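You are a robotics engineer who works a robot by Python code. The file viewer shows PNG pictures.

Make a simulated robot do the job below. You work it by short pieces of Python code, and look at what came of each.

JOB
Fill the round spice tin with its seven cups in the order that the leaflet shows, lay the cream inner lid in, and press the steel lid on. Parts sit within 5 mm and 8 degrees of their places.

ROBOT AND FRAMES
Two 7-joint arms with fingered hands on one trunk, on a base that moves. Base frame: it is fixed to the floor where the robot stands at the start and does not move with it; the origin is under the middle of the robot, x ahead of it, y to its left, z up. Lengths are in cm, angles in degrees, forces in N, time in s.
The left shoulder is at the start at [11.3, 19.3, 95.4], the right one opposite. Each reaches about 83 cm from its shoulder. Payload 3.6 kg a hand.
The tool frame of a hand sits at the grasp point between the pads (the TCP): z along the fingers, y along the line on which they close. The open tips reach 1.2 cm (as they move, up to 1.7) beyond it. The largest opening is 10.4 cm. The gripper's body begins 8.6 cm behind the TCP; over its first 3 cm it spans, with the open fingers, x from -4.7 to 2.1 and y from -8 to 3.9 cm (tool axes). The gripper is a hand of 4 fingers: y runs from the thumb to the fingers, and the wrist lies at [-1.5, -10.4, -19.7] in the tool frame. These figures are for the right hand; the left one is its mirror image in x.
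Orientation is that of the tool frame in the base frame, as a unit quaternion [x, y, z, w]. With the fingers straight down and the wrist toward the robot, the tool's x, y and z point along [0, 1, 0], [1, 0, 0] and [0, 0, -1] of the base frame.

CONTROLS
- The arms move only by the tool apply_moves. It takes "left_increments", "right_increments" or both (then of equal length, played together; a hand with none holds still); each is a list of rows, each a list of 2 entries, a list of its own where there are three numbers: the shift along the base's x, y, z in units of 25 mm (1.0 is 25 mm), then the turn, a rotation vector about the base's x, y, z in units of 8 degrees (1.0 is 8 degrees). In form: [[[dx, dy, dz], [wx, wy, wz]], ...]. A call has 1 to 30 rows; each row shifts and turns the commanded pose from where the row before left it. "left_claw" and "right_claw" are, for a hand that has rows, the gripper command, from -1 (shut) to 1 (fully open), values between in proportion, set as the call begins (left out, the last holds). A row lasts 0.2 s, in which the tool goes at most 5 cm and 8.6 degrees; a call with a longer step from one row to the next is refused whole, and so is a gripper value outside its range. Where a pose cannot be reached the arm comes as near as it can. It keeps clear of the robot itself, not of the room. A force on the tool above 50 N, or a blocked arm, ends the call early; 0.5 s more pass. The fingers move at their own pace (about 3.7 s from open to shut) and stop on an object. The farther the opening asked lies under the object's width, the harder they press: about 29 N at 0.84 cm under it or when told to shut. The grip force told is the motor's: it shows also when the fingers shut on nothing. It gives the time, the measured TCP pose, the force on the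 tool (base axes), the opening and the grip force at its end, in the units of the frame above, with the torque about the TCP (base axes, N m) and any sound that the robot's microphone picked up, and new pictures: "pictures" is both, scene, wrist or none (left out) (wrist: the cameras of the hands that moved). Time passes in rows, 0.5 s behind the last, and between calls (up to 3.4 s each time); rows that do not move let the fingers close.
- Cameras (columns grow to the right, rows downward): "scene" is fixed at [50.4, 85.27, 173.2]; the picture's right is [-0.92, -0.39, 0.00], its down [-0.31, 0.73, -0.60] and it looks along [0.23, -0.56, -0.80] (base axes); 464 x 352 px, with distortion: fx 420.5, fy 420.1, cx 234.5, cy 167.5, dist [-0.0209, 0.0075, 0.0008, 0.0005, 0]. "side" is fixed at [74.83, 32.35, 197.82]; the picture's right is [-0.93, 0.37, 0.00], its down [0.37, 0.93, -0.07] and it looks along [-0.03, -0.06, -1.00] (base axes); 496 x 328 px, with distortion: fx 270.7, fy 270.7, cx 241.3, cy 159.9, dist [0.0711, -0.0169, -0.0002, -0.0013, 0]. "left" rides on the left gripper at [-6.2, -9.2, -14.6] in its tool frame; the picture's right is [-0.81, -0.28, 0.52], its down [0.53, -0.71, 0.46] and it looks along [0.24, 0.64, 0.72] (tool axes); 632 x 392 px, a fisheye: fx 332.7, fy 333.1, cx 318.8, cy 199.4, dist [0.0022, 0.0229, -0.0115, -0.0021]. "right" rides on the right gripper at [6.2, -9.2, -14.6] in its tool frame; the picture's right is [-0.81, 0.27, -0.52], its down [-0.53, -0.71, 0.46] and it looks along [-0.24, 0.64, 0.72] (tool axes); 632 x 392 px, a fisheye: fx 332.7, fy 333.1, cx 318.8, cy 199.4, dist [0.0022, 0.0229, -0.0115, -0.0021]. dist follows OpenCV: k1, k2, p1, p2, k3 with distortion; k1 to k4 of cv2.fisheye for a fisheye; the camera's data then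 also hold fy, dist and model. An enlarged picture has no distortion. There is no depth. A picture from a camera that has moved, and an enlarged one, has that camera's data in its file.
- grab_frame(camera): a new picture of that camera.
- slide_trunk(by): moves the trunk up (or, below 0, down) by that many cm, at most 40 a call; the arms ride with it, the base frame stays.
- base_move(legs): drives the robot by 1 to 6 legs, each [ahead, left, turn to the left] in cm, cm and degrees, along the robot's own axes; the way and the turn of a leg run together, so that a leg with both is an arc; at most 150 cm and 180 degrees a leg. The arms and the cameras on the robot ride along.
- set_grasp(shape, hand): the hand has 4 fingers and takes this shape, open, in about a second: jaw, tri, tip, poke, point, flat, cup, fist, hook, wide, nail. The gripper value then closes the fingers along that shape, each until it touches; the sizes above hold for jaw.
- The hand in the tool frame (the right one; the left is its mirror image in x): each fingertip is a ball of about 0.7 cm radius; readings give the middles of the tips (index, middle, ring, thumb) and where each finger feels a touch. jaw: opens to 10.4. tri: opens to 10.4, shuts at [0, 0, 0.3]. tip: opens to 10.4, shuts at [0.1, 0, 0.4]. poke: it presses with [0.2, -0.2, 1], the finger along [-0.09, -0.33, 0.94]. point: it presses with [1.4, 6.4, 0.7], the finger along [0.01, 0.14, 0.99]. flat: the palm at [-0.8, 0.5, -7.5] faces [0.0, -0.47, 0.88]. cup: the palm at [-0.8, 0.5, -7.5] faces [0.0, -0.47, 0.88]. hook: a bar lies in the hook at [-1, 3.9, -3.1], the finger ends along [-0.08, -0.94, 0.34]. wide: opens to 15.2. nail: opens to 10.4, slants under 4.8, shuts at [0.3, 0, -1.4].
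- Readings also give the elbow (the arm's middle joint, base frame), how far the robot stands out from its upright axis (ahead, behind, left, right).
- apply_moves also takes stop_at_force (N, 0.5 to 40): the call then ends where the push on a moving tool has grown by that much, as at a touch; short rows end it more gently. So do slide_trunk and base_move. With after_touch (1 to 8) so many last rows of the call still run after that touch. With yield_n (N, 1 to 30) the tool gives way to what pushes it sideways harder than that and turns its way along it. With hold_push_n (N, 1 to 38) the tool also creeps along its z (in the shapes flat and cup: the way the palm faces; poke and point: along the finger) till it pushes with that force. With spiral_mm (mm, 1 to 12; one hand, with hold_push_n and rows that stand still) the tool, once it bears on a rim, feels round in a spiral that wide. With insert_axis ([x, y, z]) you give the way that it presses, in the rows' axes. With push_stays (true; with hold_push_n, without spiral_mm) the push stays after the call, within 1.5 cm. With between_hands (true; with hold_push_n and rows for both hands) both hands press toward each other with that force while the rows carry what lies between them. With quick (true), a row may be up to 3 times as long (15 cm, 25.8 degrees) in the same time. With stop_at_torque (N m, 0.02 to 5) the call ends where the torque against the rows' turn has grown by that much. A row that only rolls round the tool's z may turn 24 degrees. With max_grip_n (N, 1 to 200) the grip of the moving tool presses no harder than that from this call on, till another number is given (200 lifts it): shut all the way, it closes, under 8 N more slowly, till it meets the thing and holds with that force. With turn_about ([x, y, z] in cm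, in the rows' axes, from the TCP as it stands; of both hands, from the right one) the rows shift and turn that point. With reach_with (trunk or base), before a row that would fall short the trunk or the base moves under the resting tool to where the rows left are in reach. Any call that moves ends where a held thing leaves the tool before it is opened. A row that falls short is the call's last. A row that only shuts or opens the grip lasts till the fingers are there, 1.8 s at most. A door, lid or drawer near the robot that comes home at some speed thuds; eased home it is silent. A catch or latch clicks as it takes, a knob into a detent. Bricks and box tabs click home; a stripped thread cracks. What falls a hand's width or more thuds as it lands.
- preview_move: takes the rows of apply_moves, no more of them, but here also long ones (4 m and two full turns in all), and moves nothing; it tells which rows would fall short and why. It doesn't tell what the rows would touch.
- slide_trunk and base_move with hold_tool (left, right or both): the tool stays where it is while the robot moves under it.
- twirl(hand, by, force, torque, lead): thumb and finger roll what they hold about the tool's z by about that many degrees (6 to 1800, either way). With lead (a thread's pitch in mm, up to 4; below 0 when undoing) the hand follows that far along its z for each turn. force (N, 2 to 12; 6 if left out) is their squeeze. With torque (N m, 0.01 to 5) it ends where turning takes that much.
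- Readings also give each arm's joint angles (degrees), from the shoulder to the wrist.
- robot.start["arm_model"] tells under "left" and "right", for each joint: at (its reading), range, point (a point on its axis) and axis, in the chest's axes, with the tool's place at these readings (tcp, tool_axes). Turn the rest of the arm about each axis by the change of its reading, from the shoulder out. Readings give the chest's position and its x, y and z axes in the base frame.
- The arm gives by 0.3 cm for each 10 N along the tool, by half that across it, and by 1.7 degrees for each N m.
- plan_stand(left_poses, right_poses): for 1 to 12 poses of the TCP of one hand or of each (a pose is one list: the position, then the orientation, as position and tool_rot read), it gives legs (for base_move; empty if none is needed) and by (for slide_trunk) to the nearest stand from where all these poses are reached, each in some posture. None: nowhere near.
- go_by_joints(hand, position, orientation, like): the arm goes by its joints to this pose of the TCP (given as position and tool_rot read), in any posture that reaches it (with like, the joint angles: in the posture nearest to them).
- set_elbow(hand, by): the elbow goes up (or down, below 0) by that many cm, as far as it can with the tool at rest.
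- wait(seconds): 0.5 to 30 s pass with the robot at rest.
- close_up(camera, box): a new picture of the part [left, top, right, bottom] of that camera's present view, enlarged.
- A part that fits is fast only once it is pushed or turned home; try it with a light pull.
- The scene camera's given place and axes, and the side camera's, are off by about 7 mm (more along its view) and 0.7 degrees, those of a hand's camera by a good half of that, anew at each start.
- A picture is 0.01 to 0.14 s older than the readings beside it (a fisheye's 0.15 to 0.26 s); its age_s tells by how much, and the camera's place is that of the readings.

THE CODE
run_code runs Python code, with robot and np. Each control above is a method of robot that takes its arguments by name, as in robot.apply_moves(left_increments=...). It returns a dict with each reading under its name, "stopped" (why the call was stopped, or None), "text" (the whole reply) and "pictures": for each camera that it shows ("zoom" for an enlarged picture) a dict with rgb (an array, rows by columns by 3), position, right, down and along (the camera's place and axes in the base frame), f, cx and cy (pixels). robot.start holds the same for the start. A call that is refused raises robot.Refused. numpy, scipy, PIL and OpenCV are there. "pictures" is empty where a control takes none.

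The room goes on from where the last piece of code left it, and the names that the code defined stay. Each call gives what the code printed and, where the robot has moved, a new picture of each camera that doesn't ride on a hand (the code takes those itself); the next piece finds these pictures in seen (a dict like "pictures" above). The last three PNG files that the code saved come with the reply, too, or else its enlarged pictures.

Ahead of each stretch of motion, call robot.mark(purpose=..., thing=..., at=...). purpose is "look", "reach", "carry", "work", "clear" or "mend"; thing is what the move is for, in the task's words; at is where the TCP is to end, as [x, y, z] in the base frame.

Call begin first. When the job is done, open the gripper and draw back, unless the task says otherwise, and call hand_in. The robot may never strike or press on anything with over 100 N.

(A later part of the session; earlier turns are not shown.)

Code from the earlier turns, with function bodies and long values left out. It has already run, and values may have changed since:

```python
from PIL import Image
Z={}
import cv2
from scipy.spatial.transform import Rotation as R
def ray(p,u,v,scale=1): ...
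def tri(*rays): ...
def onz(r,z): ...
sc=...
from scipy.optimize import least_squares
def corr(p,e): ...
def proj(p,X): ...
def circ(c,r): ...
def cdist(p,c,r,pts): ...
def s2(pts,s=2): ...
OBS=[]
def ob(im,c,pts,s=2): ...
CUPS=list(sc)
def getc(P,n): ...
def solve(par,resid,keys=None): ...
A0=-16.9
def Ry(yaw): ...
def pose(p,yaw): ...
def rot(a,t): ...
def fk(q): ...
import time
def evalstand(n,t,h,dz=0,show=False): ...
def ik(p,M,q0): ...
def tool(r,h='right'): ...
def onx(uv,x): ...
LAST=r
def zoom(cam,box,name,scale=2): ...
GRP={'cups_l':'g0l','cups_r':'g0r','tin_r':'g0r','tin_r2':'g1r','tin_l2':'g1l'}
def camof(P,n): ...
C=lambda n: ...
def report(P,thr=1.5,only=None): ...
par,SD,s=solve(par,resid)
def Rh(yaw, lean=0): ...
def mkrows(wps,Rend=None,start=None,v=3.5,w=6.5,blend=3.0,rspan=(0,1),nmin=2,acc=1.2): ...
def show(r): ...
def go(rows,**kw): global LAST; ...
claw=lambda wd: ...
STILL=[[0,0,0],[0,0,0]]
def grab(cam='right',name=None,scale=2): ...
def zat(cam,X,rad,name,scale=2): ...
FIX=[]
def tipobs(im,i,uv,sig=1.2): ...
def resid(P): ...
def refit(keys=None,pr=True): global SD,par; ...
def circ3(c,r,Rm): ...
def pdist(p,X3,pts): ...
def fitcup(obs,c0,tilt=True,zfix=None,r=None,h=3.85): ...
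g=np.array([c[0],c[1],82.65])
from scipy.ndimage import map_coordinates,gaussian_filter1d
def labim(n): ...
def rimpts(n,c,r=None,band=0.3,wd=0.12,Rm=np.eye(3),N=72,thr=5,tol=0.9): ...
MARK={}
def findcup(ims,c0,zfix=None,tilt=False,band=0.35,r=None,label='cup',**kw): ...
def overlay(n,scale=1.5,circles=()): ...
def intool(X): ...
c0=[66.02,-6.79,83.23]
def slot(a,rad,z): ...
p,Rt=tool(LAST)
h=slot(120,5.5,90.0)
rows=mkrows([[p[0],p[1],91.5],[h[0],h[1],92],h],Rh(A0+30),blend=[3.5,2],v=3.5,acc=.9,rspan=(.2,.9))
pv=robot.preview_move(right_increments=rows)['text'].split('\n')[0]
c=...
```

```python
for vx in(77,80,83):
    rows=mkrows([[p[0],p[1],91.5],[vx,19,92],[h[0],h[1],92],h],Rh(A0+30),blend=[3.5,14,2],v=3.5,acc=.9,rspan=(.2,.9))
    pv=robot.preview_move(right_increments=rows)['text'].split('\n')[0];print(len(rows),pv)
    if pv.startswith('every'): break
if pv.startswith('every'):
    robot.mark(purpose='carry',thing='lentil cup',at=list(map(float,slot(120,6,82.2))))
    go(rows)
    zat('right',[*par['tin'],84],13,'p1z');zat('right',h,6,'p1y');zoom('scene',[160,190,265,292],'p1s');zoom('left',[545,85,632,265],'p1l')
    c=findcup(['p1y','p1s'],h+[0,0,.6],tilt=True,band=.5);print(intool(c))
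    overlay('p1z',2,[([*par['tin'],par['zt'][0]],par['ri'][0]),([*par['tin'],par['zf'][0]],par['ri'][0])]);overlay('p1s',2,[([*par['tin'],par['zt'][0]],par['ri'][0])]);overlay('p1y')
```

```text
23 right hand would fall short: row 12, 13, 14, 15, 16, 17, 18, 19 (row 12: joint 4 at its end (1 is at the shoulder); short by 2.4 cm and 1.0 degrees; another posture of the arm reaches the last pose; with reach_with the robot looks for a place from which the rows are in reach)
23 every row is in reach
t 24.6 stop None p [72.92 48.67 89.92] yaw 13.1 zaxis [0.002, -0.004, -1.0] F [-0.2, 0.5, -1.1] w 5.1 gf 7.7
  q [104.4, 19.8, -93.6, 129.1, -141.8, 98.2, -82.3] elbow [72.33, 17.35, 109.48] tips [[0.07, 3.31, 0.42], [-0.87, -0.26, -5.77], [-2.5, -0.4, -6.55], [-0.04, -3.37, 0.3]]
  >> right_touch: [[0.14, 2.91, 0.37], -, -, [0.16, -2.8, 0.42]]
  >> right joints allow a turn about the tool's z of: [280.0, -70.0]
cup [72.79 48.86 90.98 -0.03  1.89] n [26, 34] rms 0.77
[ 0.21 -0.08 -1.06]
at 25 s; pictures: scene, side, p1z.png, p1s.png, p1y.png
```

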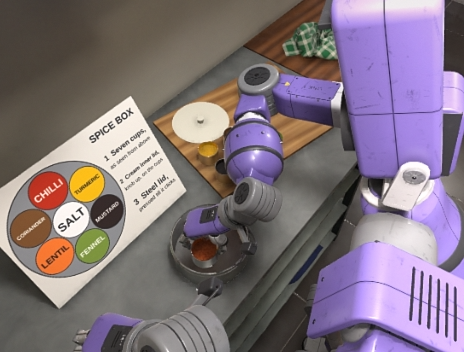

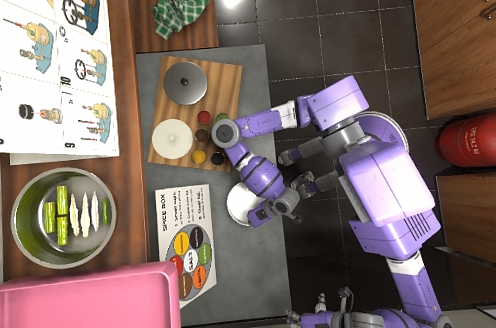

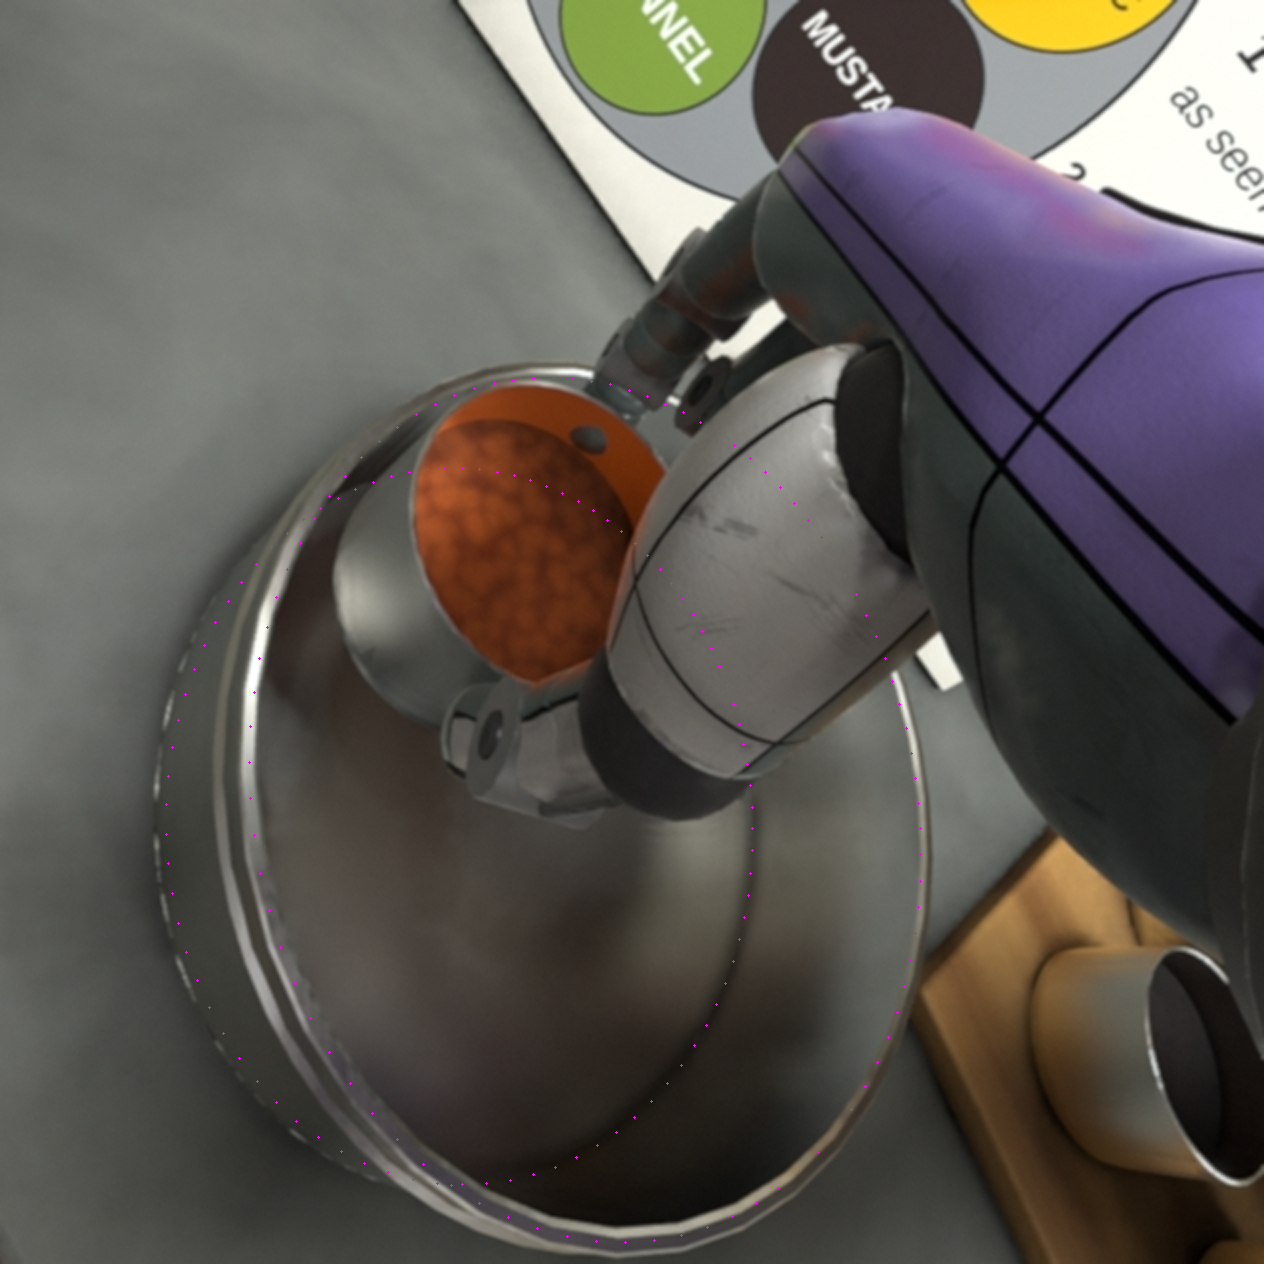

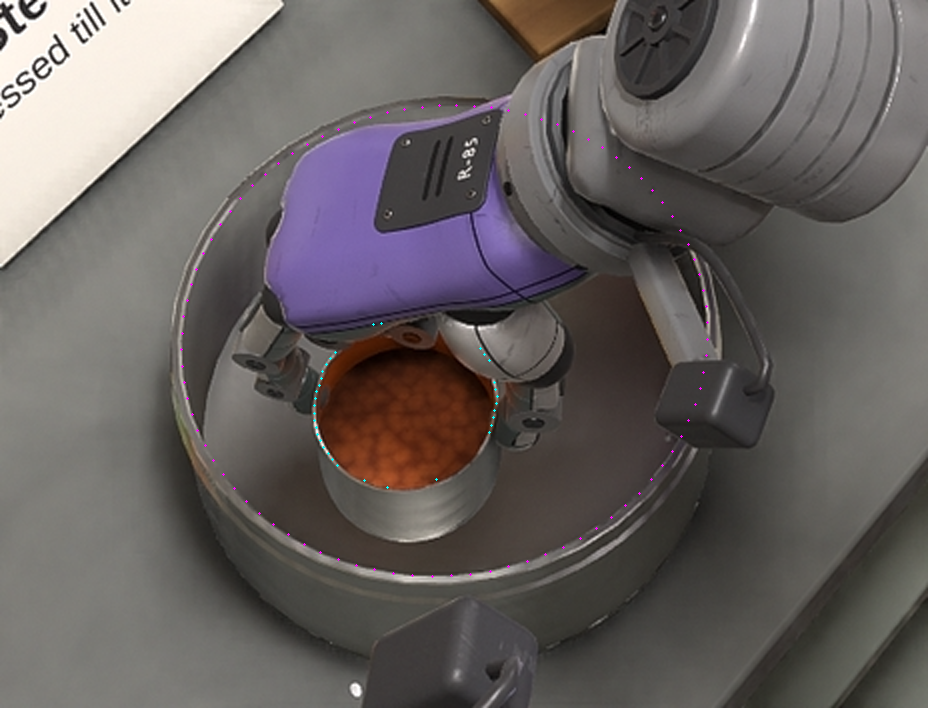

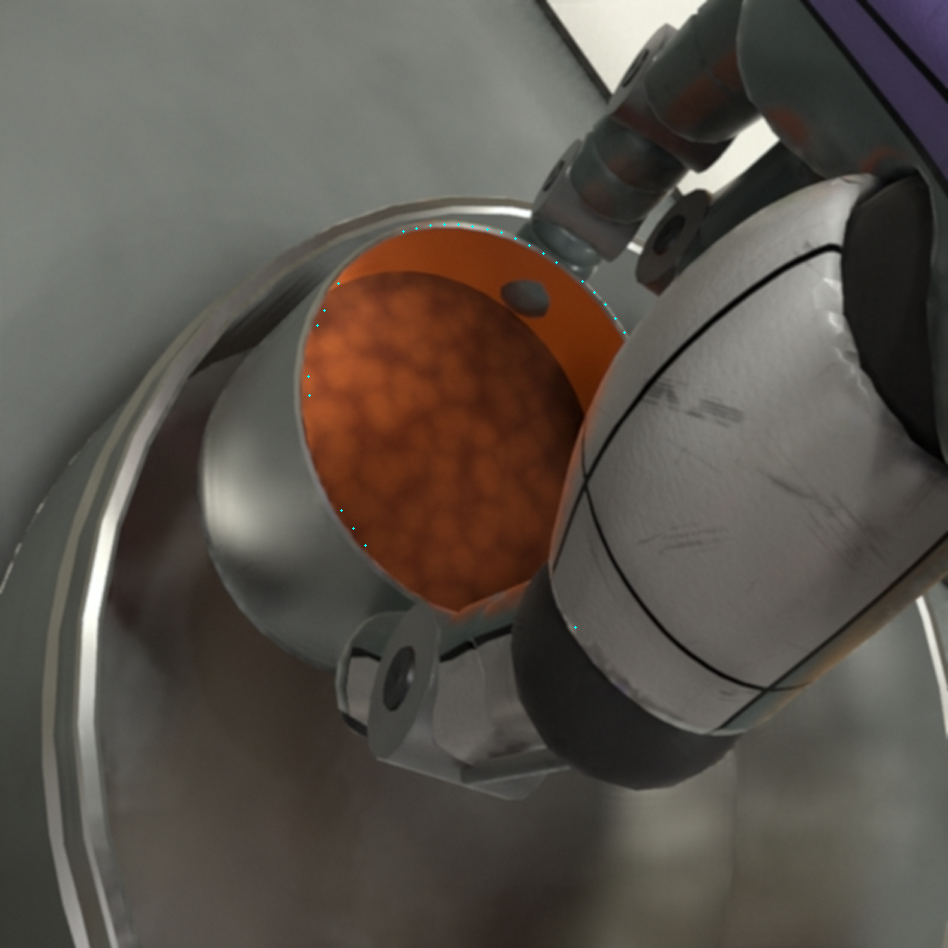

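```python
par['rin']=np.array([2.79])
HUE={}
for k in CUPS:
    u,v=s2(sc[k]).astype(int);HUE[k]=labim('cups_sc')[v:v+12,u-8:u+8].reshape(-1,3).mean(0)
print(HUE)
def feat(n,k):
    L=labim(n)
    if k=='mustard': return -L[...,0]
    if k in('salt','cream'): return L[...,0]-(0 if k=='cream' else 1.0*np.hypot(L[...,1],L[...,2]))
    d=HUE[k][1:]/np.linalg.norm(HUE[k][1:]);return L[...,1]*d[0]+L[...,2]*d[1]
def rimpts(n,c,k,r=None,band=0.3,Rm=np.eye(3),N=72,thr=3,tol=0.8):
    r=r or par['rin'][0];cam=C(n);L=feat(n,k);H,W=L.shape[:2];th=np.linspace(0,2*np.pi,N,endpoint=False)
    f=lambda rr,t:proj(cam,np.array(c[:3])+np.c_[rr*np.cos(t),rr*np.sin(t),0*t]@Rm.T)
    Q=f(r,th);Tn=f(r,th+.01)-Q;Tn/=np.linalg.norm(Tn,axis=1)[:,None];Nn=np.c_[Tn[:,1],-Tn[:,0]]
    sc_=((f(r+.1,th)-Q)*Nn).sum(1)/.1;Nn*=np.sign(sc_)[:,None];ppc=np.abs(sc_).max()
    B=max(8,int(band*ppc*4));pad=4;off=np.arange(-B-pad,B+pad+1)/4;S=np.zeros((N,2*B+1))
    for i in range(N):
        if not(3<Q[i,0]<W-4 and 3<Q[i,1]<H-4): continue
        pr=0
        for tt in(-1.5,0,1.5):
            X=Q[i]+off[:,None]*Nn[i]+tt*Tn[i];pr=pr+map_coordinates(L,[X[:,1],X[:,0]],order=1,mode='nearest')/3
        pr=gaussian_filter1d(pr,1.5);S[i]=np.maximum(pr[:-8]-pr[8:],0)
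    best=(-1,);Sc=np.sqrt(np.minimum(S,30));gr=np.arange(-B,B+1,2)
    for dr in(-4,-2,0,2,4):
        ix=np.round(B+dr+gr[:,None,None]*Nn[None,None,:,0]+gr[None,:,None]*Nn[None,None,:,1]).astype(int);ok=(ix>=0)&(ix<=2*B)
        sm=(Sc[np.arange(N)[None,None,:],np.clip(ix,0,2*B)]*ok).sum(2);j=np.unravel_index(sm.argmax(),sm.shape)
        if sm[j]>best[0]: best=(sm[j],ix[j])
    out=[];o=[];tt=[];ss=[]
    for i,kk in enumerate(best[1]):
        lo,hi=max(0,kk-8),min(2*B,kk+8)
        if hi-lo<6: continue
        j=lo+S[i,lo:hi+1].argmax()
        if S[i,j]>thr and lo<j<hi: out.append(Q[i]+(j-B)/4*Nn[i]);o.append((j-B)/4);tt.append(i);ss.append(S[i,j])
    if len(out)<8: return np.zeros((0,2))
    o=np.array(o);nn=Nn[tt];ss=np.array(ss);A=np.c_[np.ones(len(o)),nn,nn[:,0]**2-nn[:,1]**2,nn[:,0]*nn[:,1]];gd=ss>0.35*np.percentile(ss,70)
    x=least_squares(lambda x:np.r_[(A@x-o)[gd],0.3*x[3:]],np.r_[np.linalg.lstsq(A[:,:3],o,rcond=None)[0],0,0],loss='cauchy',f_scale=.4).x
    return np.array(out)[(np.abs(A@x-o)<tol)&gd]
def findcup(k,ims,c0,zfix=None,tilt=False,band=0.35,r=None,quiet=False,**kw):
    r=r or par['rin'][0];x=np.r_[c0[:3],0,0]
    for bd in(band,0.12):
        Rm=R.from_rotvec(np.radians([x[3],x[4],0])).as_matrix()
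        ob_=[(im,rimpts(im,x,k,r,bd,Rm=Rm,**kw)) for im in ims];ob_=[o for o in ob_ if len(o[1])];cams={im:C(im) for im in ims}
        if not ob_: print(k,'not found');return None
        def f(y):
            Rm=R.from_rotvec(np.radians([y[3],y[4],0])).as_matrix()
            return np.concatenate([pdist(cams[im],circ3(y[:3],r,Rm),p) for im,p in ob_]+[y[3:]*(0.05 if tilt else 100)]+([[(y[2]-zfix)*300]] if zfix is not None else []))
        if zfix is not None: x[2]=zfix
        s=least_squares(f,x,loss='soft_l1',f_scale=.6);x=s.x
    for im,p in ob_: MARK.setdefault(im,{})[k]=p
    if not quiet: print(k,ims,x,'n',[len(p) for _,p in ob_],'rms %.2f'%np.sqrt(np.mean(s.fun**2)))
    return x
MARK.clear()
getc0=getc
def getc(P,n):
    if n.endswith('_in'):
        v=P[n[:-3]];return ([*v,P['zc'][0]] if len(v)==2 else list(v)),P['rin'][0]
    return getc0(P,n)
par['lentil2']=np.array([66.07,-6.8])
def auto(im,k,name=None,band=.3,nmin=20):
    name=name or k;c,r=getc(par,name+'_in');p=rimpts(im,c,k,band=band)
    if len(p)>=nmin: OBS.append((im,name+'_in',p[::2]));MARK.setdefault(im,{})[k]=p
    return len(p)
for im in['cups_sc','cups_sd','cups_l','cups_r','h1z']: print(im,[auto(im,k) for k in['lentil','fennel','chilli','turmeric']])
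print(auto('h1s','lentil'),auto('h1s','fennel'),auto('h2z','fennel'),auto('h2z','chilli'),auto('h2s','fennel'),auto('h3z','lentil','lentil2'),auto('h3s','lentil','lentil2'))
OBS=[o for o in OBS if not(o[1] in['lentil','chilli','turmeric'] and o[0] in['cups_sc','cups_sd','cups_r'])]
for im,gp in[('h3z','h3'),('p1z','p1'),('p1y','p1')]: GRP[im]=gp;par['j_'+gp]=np.zeros(6)
par['held1']=findcup('lentil',['p1y','p1s'],h+[0,0,.6],tilt=True,band=.5)[:3]
print(auto('p1y','lentil','held1'),auto('p1s','lentil','held1'))
ob('p1z','tin_i',[(256,760),(275,600),(620,1226),(790,1170),(918,830),(480,1190),(540,377)])
ob('p1z','tin_f',[(757,830),(735,970),(640,1112),(520,1177),(345,492)])
ob('p1z','mustard',[(1146,1020),(1180,946),(1240,1187)])
FIX=[(im,X,uv,sg*2.5) for im,X,uv,sg in FIX]
t0=time.time();refit();print(time.time()-t0);report(par)
overlay('p1y');overlay('h1z')
```

```text
{'chilli': array([42.12, 46.17, 32.73], dtype=float32), 'lentil': array([64.74, 42.43, 51.95], dtype=float32), 'fennel': array([ 57.15, -19.51,  34.73], dtype=float32), 'coriander': array([38.81, 12.05, 20.35], dtype=float32), 'salt': array([94.12,  0.89,  2.58], dtype=float32), 'turmeric': array([75.15, 11.88, 70.42], dtype=float32), 'mustard': array([24.04,  2.81,  1.74], dtype=float32)}
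cups_sc [72, 72, 72, 72]
cups_sd [67, 62, 69, 71]
cups_l [72, 70, 72, 72]
cups_r [71, 71, 72, 72]
h1z [70, 69, 72, 72]
72 72 50 30 72 45 67
lentil ['p1y', 'p1s'] [72.77 48.94 90.91 -1.69  0.92] n [43, 47] rms 0.77
43 48
code6:128: RuntimeWarning: invalid value encountered in sqrt
  sd_=np.sqrt(np.diag(np.linalg.pinv(s.jac.T@s.jac)))
0.5464656204089438 6.002924675369051
chilli [78.57  2.42] [0.12 0.15]
lentil [67.16 -1.57] [0.11 0.14]
fennel [71.55  6.32] [0.12 0.14]
coriander [82.44  9.42] [0.13 0.15]
salt [75.45 13.32] [0.12 0.14]
turmeric [86.85 17.32] [0.13 0.15]
mustard [79.83 21.2 ] [0.13 0.14]
zc [83.22] [0.19]
rc [2.9] [0.01]
zb [79.42] [0.19]
tin [74.37 43.31] [0.13 0.13]
zt [84.94] [0.19]
ro [9.29] [0.03]
ri [8.9] [0.02]
zf [78.31] [0.2]
ztab [78.13] [0.22]
cream [95.02  5.29] [0.14 0.16]
zcream [79.35] [0.19]
rcream [8.81] [0.02]
steel [ 80.69 -15.38] [0.13 0.17]
zsteel [80.16] [0.2]
rsteel [9.68] [0.04]
zsk [82.59] [0.2]
zskb [81.61] [0.21]
rsk [1.61] [0.02]
zck [80.77] [0.2]
rck [1.08] [0.03]
bc0 [77.44 28.14] [0.14 0.14]
bc1 [ 54.23 -13.72] [0.15 0.22]
bc2 [108.88  10.71] [0.2  0.18]
bc3 [ 85.48 -31.09] [0.17 0.24]
lbr [87.96 29.58] [0.15 0.15]
lbl [100.08  69.92] [0.21 0.18]
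zl [78.38] [0.2]
e_scene [-0.33 -0.48  0.25  0.49  0.22  0.13] [0.2  0.19 0.23 0.09 0.09 0.08]
e_side [ 0.45 -0.   -0.24 -0.03  0.41  0.31] [0.46 0.33 0.2  0.16 0.22 0.09]
e_left [-0.13  0.1   0.9   0.06 -0.3  -0.08] [0.17 0.13 0.19 0.12 0.11 0.11]
e_right [ 0.38 -0.37 -0.28  0.34 -0.34 -0.15] [0.09 0.12 0.2  0.09 0.1  0.08]
zbo [78.97] [0.2]
base [-0.15 -0.16  0.08] [0.09 0.12 0.1 ]
j_g1l [-0.    0.    0.01 -0.03 -0.02  0.  ] [0.04 0.04 0.04 0.07 0.06 0.06]
j_g0r [ 0.01 -0.01 -0.01  0.07 -0.    0.  ] [0.04 0.04 0.04 0.08 0.06 0.06]
j_g1r [ 0.02  0.01  0.03 -0.02  0.06 -0.04] [0.04 0.04 0.05 0.06 0.07 0.08]
j_g0l [-0.   -0.   -0.01  0.04  0.01 -0.01] [0.04 0.04 0.04 0.07 0.06 0.06]
j_h1 [ 0.01 -0.18 -0.09  0.23 -0.02 -0.01] [0.03 0.06 0.06 0.13 0.06 0.06]
j_h2 [-0.01  0.03  0.05 -0.03 -0.01 -0.01] [0.03 0.04 0.05 0.07 0.06 0.07]
rm [-466.05] [nan]
rin [2.77] [0.01]
lentil2 [66.02 -6.71] [0.11 0.15]
j_h3 [-0.05  0.01  0.02 -0.02 -0.04  0.  ] [0.04 0.04 0.04 0.07 0.08 0.07]
j_p1 [ 0.    0.   -0.03 -0.04  0.01  0.06] [0.04 0.04 0.05 0.07 0.06 0.08]
held1 [72.81 48.97 90.75] [0.14 0.13 0.2 ]
fix h1z [0.43 0.18]
fix h1s [ 1.13 -1.38]
fix h1s [-0.2  1.5]
fix h2z [ 0.23 -6.22]
fix h2s [-0.3  -3.04]
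fix h2s [-2.26  0.6 ]
15.975030899047852
cups_sc mustard_b [-0.84 -0.98 -2.32]
tin_r tin_o [0.59 0.69 2.04 0.15]
tin_sc tin_b [-0.57  0.6   2.04]
tin_r tin_b [ 2.73 -1.02 -0.63  0.5 ]
cups_l steel_b [4.18]
tin_r2 tin_i [ 0.48 -0.23  0.27  0.15  4.2   0.32  0.79]
tin_r2 tin_o [-1.99 -1.03  0.4  -1.91]
tin_l2 tin_i [-0.21  0.06  0.4   0.05  1.96]
tin_l2 tin_b [-0.19 -1.94  0.15]
h2z fennel_in (25, np.float64(0.35), np.float64(0.4))
p1z tin_i [-0.18  2.21 -3.1  -0.64 -1.06 -0.2  -0.61]
p1z tin_f [0.98 1.79 0.71 2.05 0.46]
at 25 s; pictures: p1y.png, h1z.png
```

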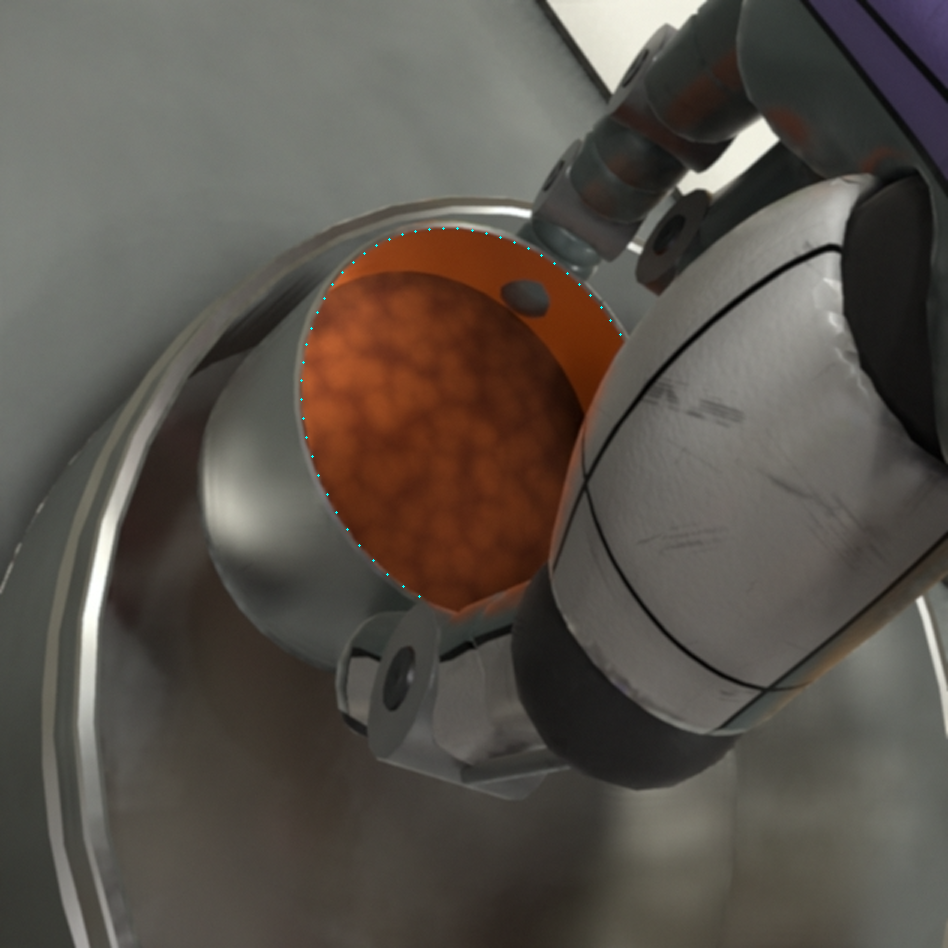

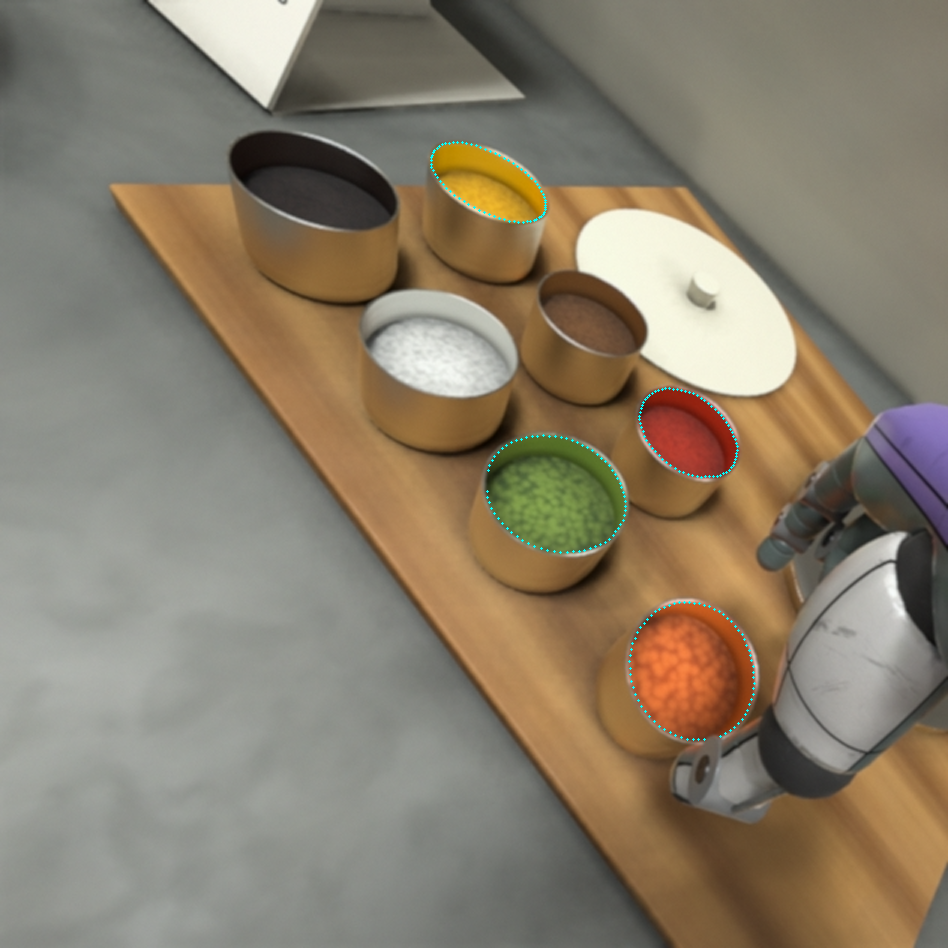

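```python
del par['rm']
p,Rt=tool(LAST);off=par['held1']-p;print(off)
o2=np.r_[off[:2],0]
go(mkrows([slot(120,5.7,88.8)-o2,slot(120,5.7,86)-o2,slot(120,5.9,82.4)-o2],Rh(A0+30),blend=1,v=1.2,acc=.5),stop_at_force=5)
def views(tag,held=True):
    p,Rt=tool(LAST)
    zat('right',[*(0.6*par['tin']+0.4*p[:2]),83],11,tag+'z',1.5);zoom('scene',[160,195,262,290],tag+'s');zoom('left',[545,85,632,265],tag+'l',1.5);zoom('side',[215,174,285,230],tag+'d')
    GRP[tag+'z']=tag
views('p2')
p,Rt=tool(LAST)
c=findcup('lentil',['p2z','p2s'],p+off,tilt=True);print(c[:3]-p,np.linalg.norm(c[:2]-par['tin']))
TC=lambda:[([*par['tin'],par['zt'][0]],par['ri'][0])]
overlay('p2z',1.5,TC());overlay('p2s',2,TC());overlay('p2l',1.5,TC())
```

```text
[-0.11  0.3   0.83]
t 28.3 stop None p [73.17 48.7  82.36] yaw 13.1 zaxis [0.002, -0.004, -1.0] F [0.4, -0.4, -1.1] w 5.1 gf 8.3
  q [97.8, 19.7, -102.1, 122.8, -153.0, 91.0, -80.9] elbow [71.32, 17.22, 105.59] tips [[0.07, 3.31, 0.42], [-0.87, -0.26, -5.77], [-2.5, -0.4, -6.55], [-0.04, -3.37, 0.3]]
  >> right_touch: [[0.04, 2.99, 0.38], -, -, [0.04, -2.86, 0.31]]
  >> right joints allow a turn about the tool's z of: [320.0, -70.0]
lentil ['p2z', 'p2s'] [73.14 48.94 83.05 -2.28 -0.4 ] n [33, 26] rms 0.49
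[-0.03  0.24  0.69] 5.771470879866725
at 28 s; pictures: scene, side, p2z.png, p2s.png, p2l.png
```

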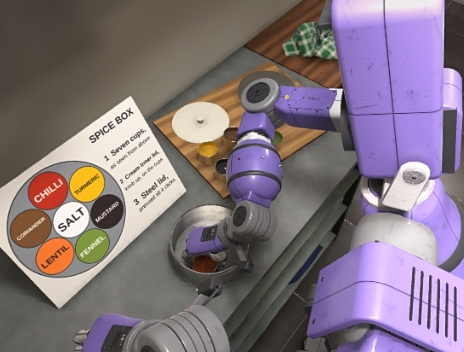

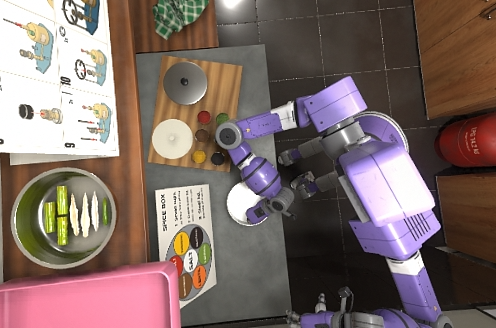

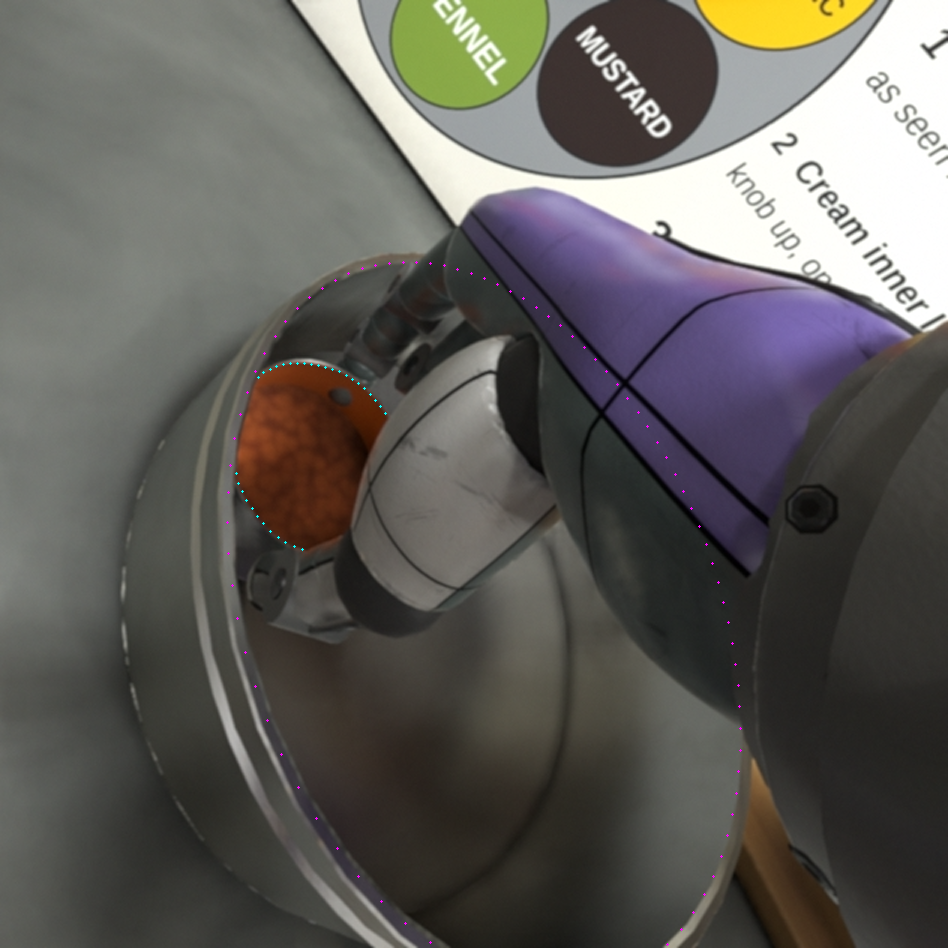

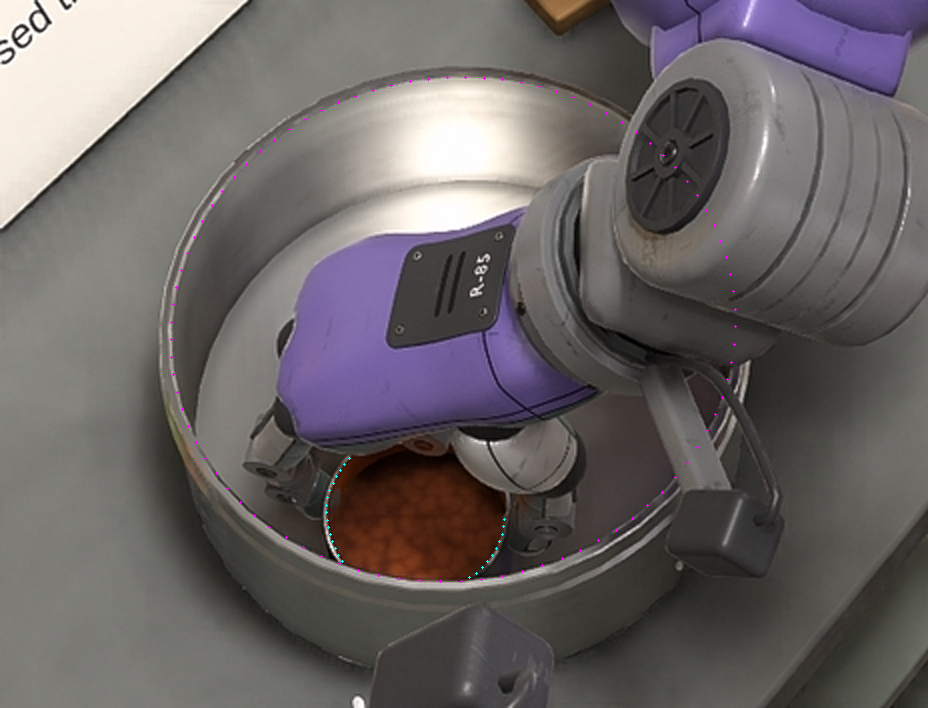

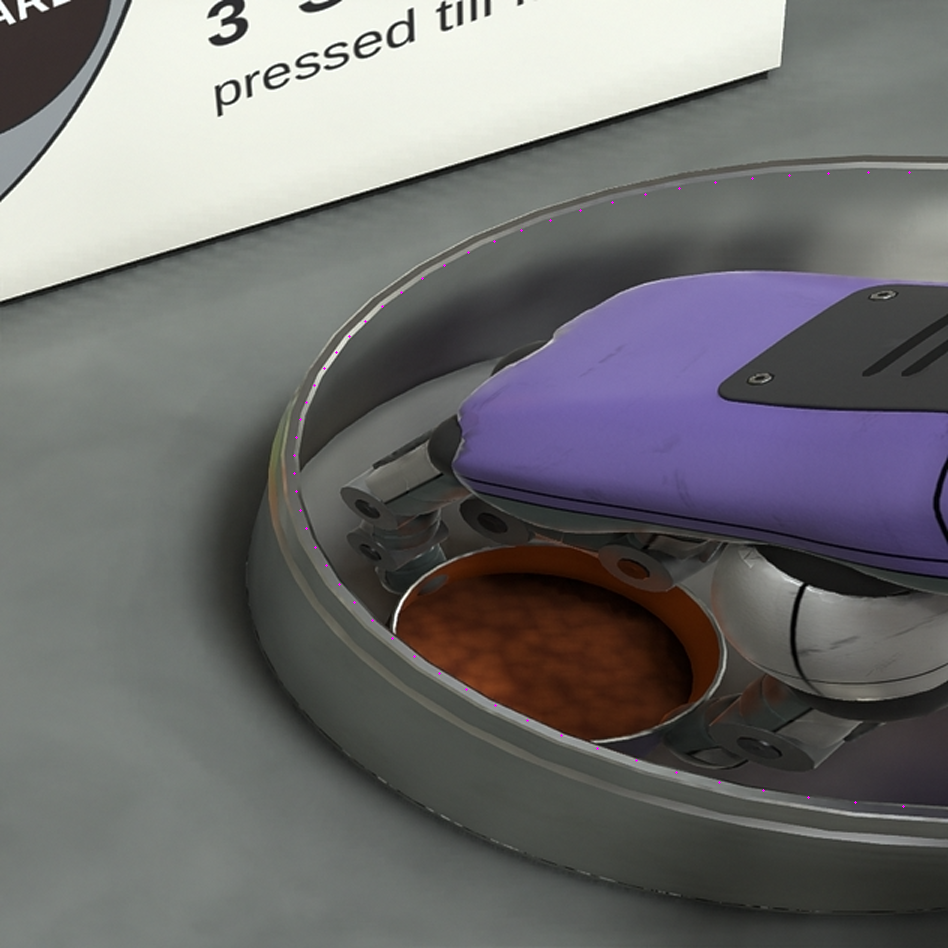

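```python
def ur(a): return np.array([np.cos(np.radians(A0+a)),np.sin(np.radians(A0+a)),0])
def steps(*ds): return [[[float(x)/2.5 for x in d],[0,0,0]] for d in ds]
dn=np.array([0,0,-1.])
go(steps(ur(120)*.14+dn*.15,ur(120)*.14+dn*.15,dn*.13,dn*.12,dn*.1),stop_at_force=2.5)
views('p3');p,Rt=tool(LAST)
c=findcup('lentil',['p3z','p3s'],p+off,tilt=True);print(c[:3]-p,np.linalg.norm(c[:2]-par['tin']))
for im in['p3z','p3s','p3l']:
    d=findcup('lentil',[im],c,zfix=c[2]);print(np.linalg.norm(d[:2]-par['tin']))
d=findcup('lentil',['p3l'],c,tilt=True,zfix=c[2])
overlay('p3z',1.5,TC());overlay('p3s',2,TC());overlay('p3d',2,TC())
```

```text
t 29.5 stop None p [73.09 48.94 81.77] yaw 13.1 zaxis [0.002, -0.004, -1.0] F [0.5, -1.8, 1.8] w 5.1 gf 7.6
  q [97.2, 19.1, -102.5, 122.0, -153.6, 90.8, -80.7] elbow [71.36, 17.67, 105.39] tips [[0.07, 3.31, 0.42], [-0.87, -0.26, -5.77], [-2.5, -0.4, -6.55], [-0.04, -3.37, 0.3]]
  >> right_touch: [[0.07, 2.86, 0.45], -, -, [0.12, -2.79, 0.38]]
  >> right joints allow a turn about the tool's z of: [320.0, -70.0]
lentil ['p3z', 'p3s'] [72.98 49.18 82.61  0.05 -0.  ] n [25, 20] rms 0.32
[-0.11  0.24  0.84] 6.0360470614192145
lentil ['p3z'] [72.99 49.18 82.61 -0.    0.  ] n [25] rms 0.28
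6.0351042193128075
lentil ['p3s'] [72.99 49.18 82.61  0.   -0.  ] n [21] rms 0.46
6.037016796193784
lentil ['p3l'] [72.98 49.1  82.61  0.   -0.  ] n [35] rms 0.60
5.956068990616868
lentil ['p3l'] [72.97 49.11 82.61 -0.73 -1.11] n [35] rms 0.51
at 30 s; pictures: scene, side, p3z.png, p3s.png, p3d.png
```

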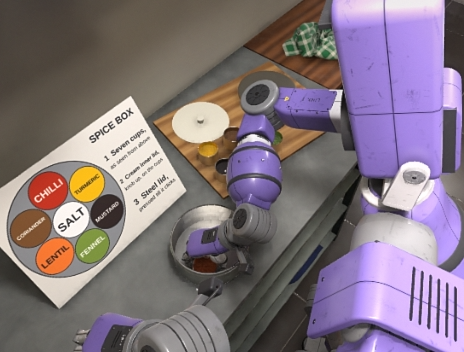

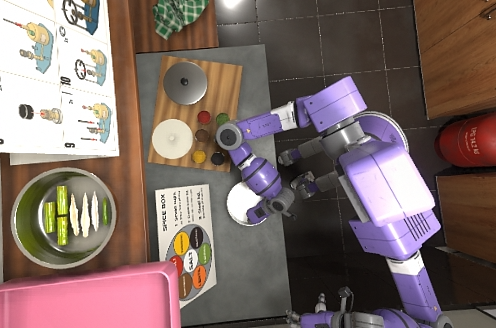

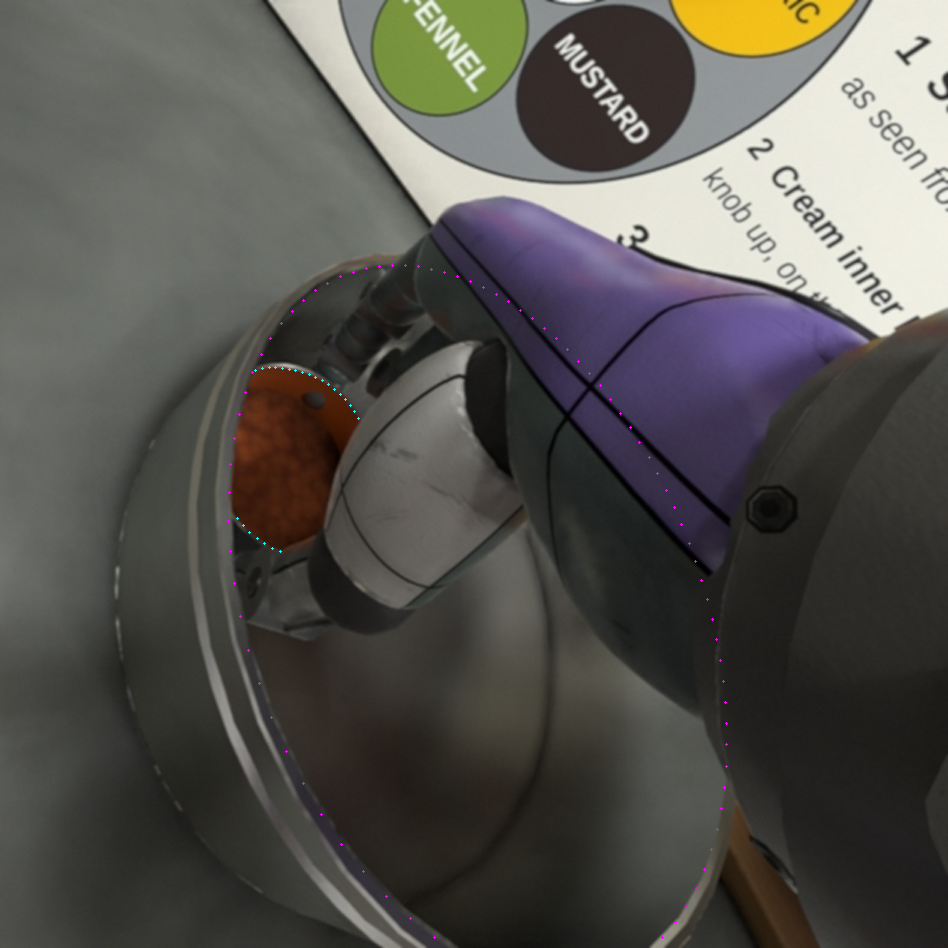

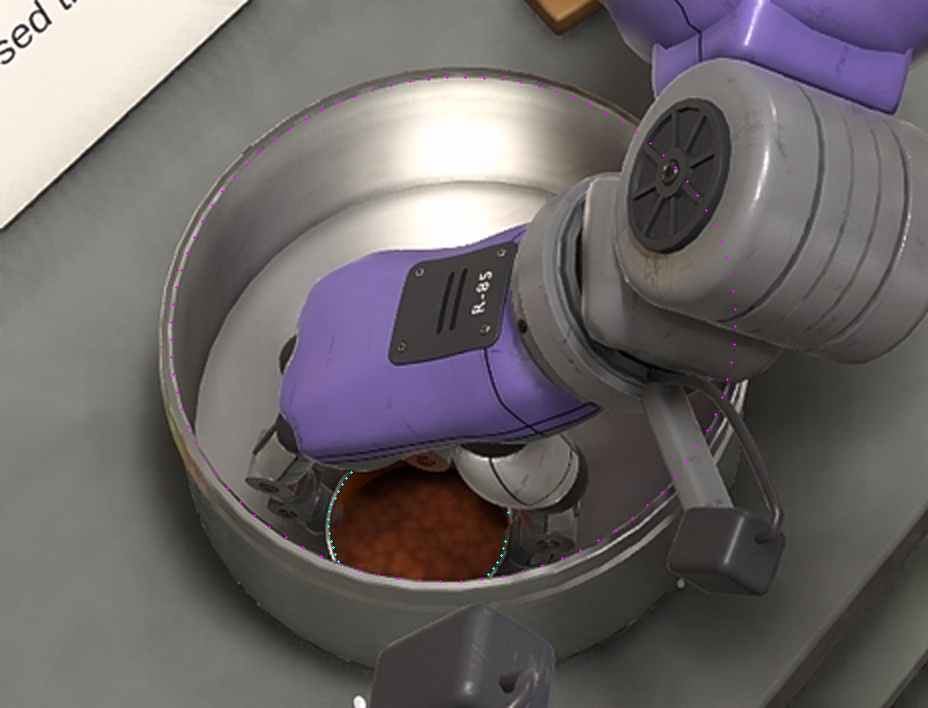

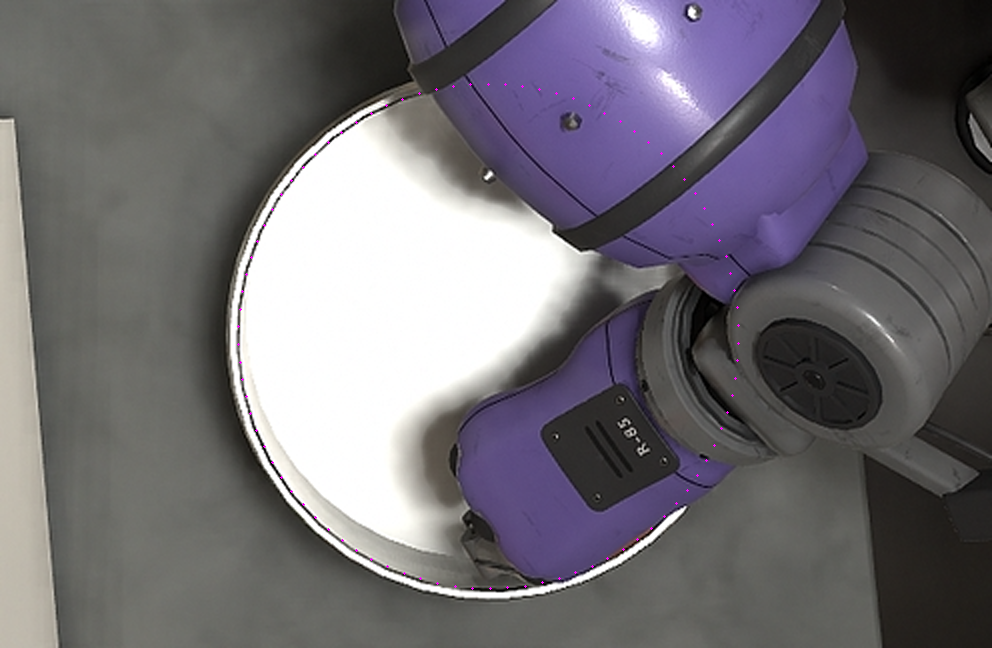

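```python
def xh(yaw): return Ry(yaw).apply([1,0,0])
def yh(yaw): return Ry(yaw).apply([0,1,0])
def gpos(c,yaw,lean,offx,depth=0.9): return np.array([c[0],c[1],c[2]-depth])+offx*xh(yaw)-Rh(yaw,lean).apply([0,-0.04,0.36])
def okrows(rows):
    t=robot.preview_move(right_increments=rows)['text'].split('\n')[0]
    if not t.startswith('every'): print(t[:170])
    return t.startswith('every')
def plan_to_cup(k,yaw,lean,offx):
    p,Rt=tool(LAST);g=gpos([*par[k],par['zc'][0]],yaw,lean,offx);hv=g+[0,0,3.2]
    for via in([],[[80,22,89]],[[83,20,89]]):
        rows=mkrows([[p[0],p[1],88.8]]+via+[[hv[0],hv[1],88.5],hv],Rh(yaw,lean),blend=[2.3]+[14]*len(via)+[2.5],v=4,acc=1.0,rspan=(.13,.92))
        if okrows(rows): return rows,g
    return None,g
rows,g=plan_to_cup('fennel',8,-9,0.4)
print(rows is not None and len(rows))
robot.mark(purpose='clear',thing='lentil cup',at=[*map(float,p[:2]),88.])
go([STILL],right_claw=claw(6.4))
views('p4');d=findcup('lentil',['p4z','p4s'],c);overlay('p4l',1.5,TC())
```

```text
right hand would fall short: row 7, 8, 9, 10, 11, 12, 13, 14, 15 (row 7: joint 4 at its end (1 is at the shoulder); short by 1.0 cm and 0.0 degrees; another posture of th
17
t 30.9 stop None p [73.06 48.86 81.74] yaw 13.1 zaxis [0.002, -0.004, -1.0] F [0.1, 0.5, -0.2] w 6.52 gf 0.1
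  q [97.2, 19.1, -102.6, 122.0, -153.8, 90.7, -80.7] elbow [71.16, 17.3, 105.45] tips [[0.0, 3.93, 0.44], [-0.85, -0.37, -4.85], [-2.42, -0.69, -5.56], [-0.12, -4.0, 0.31]]
  >> left_mean force: [-0.06, -0.08, 0.22]
  >> right_mean force: [0.35, -0.11, 0.87]
  >> right joints allow a turn about the tool's z of: [320.0, -70.0]
lentil ['p4z', 'p4s'] [73.05 49.05 82.46 -0.    0.  ] n [26, 25] rms 0.59
at 31 s; pictures: scene, side, p4s.png, p4d.png, p4l.png
```

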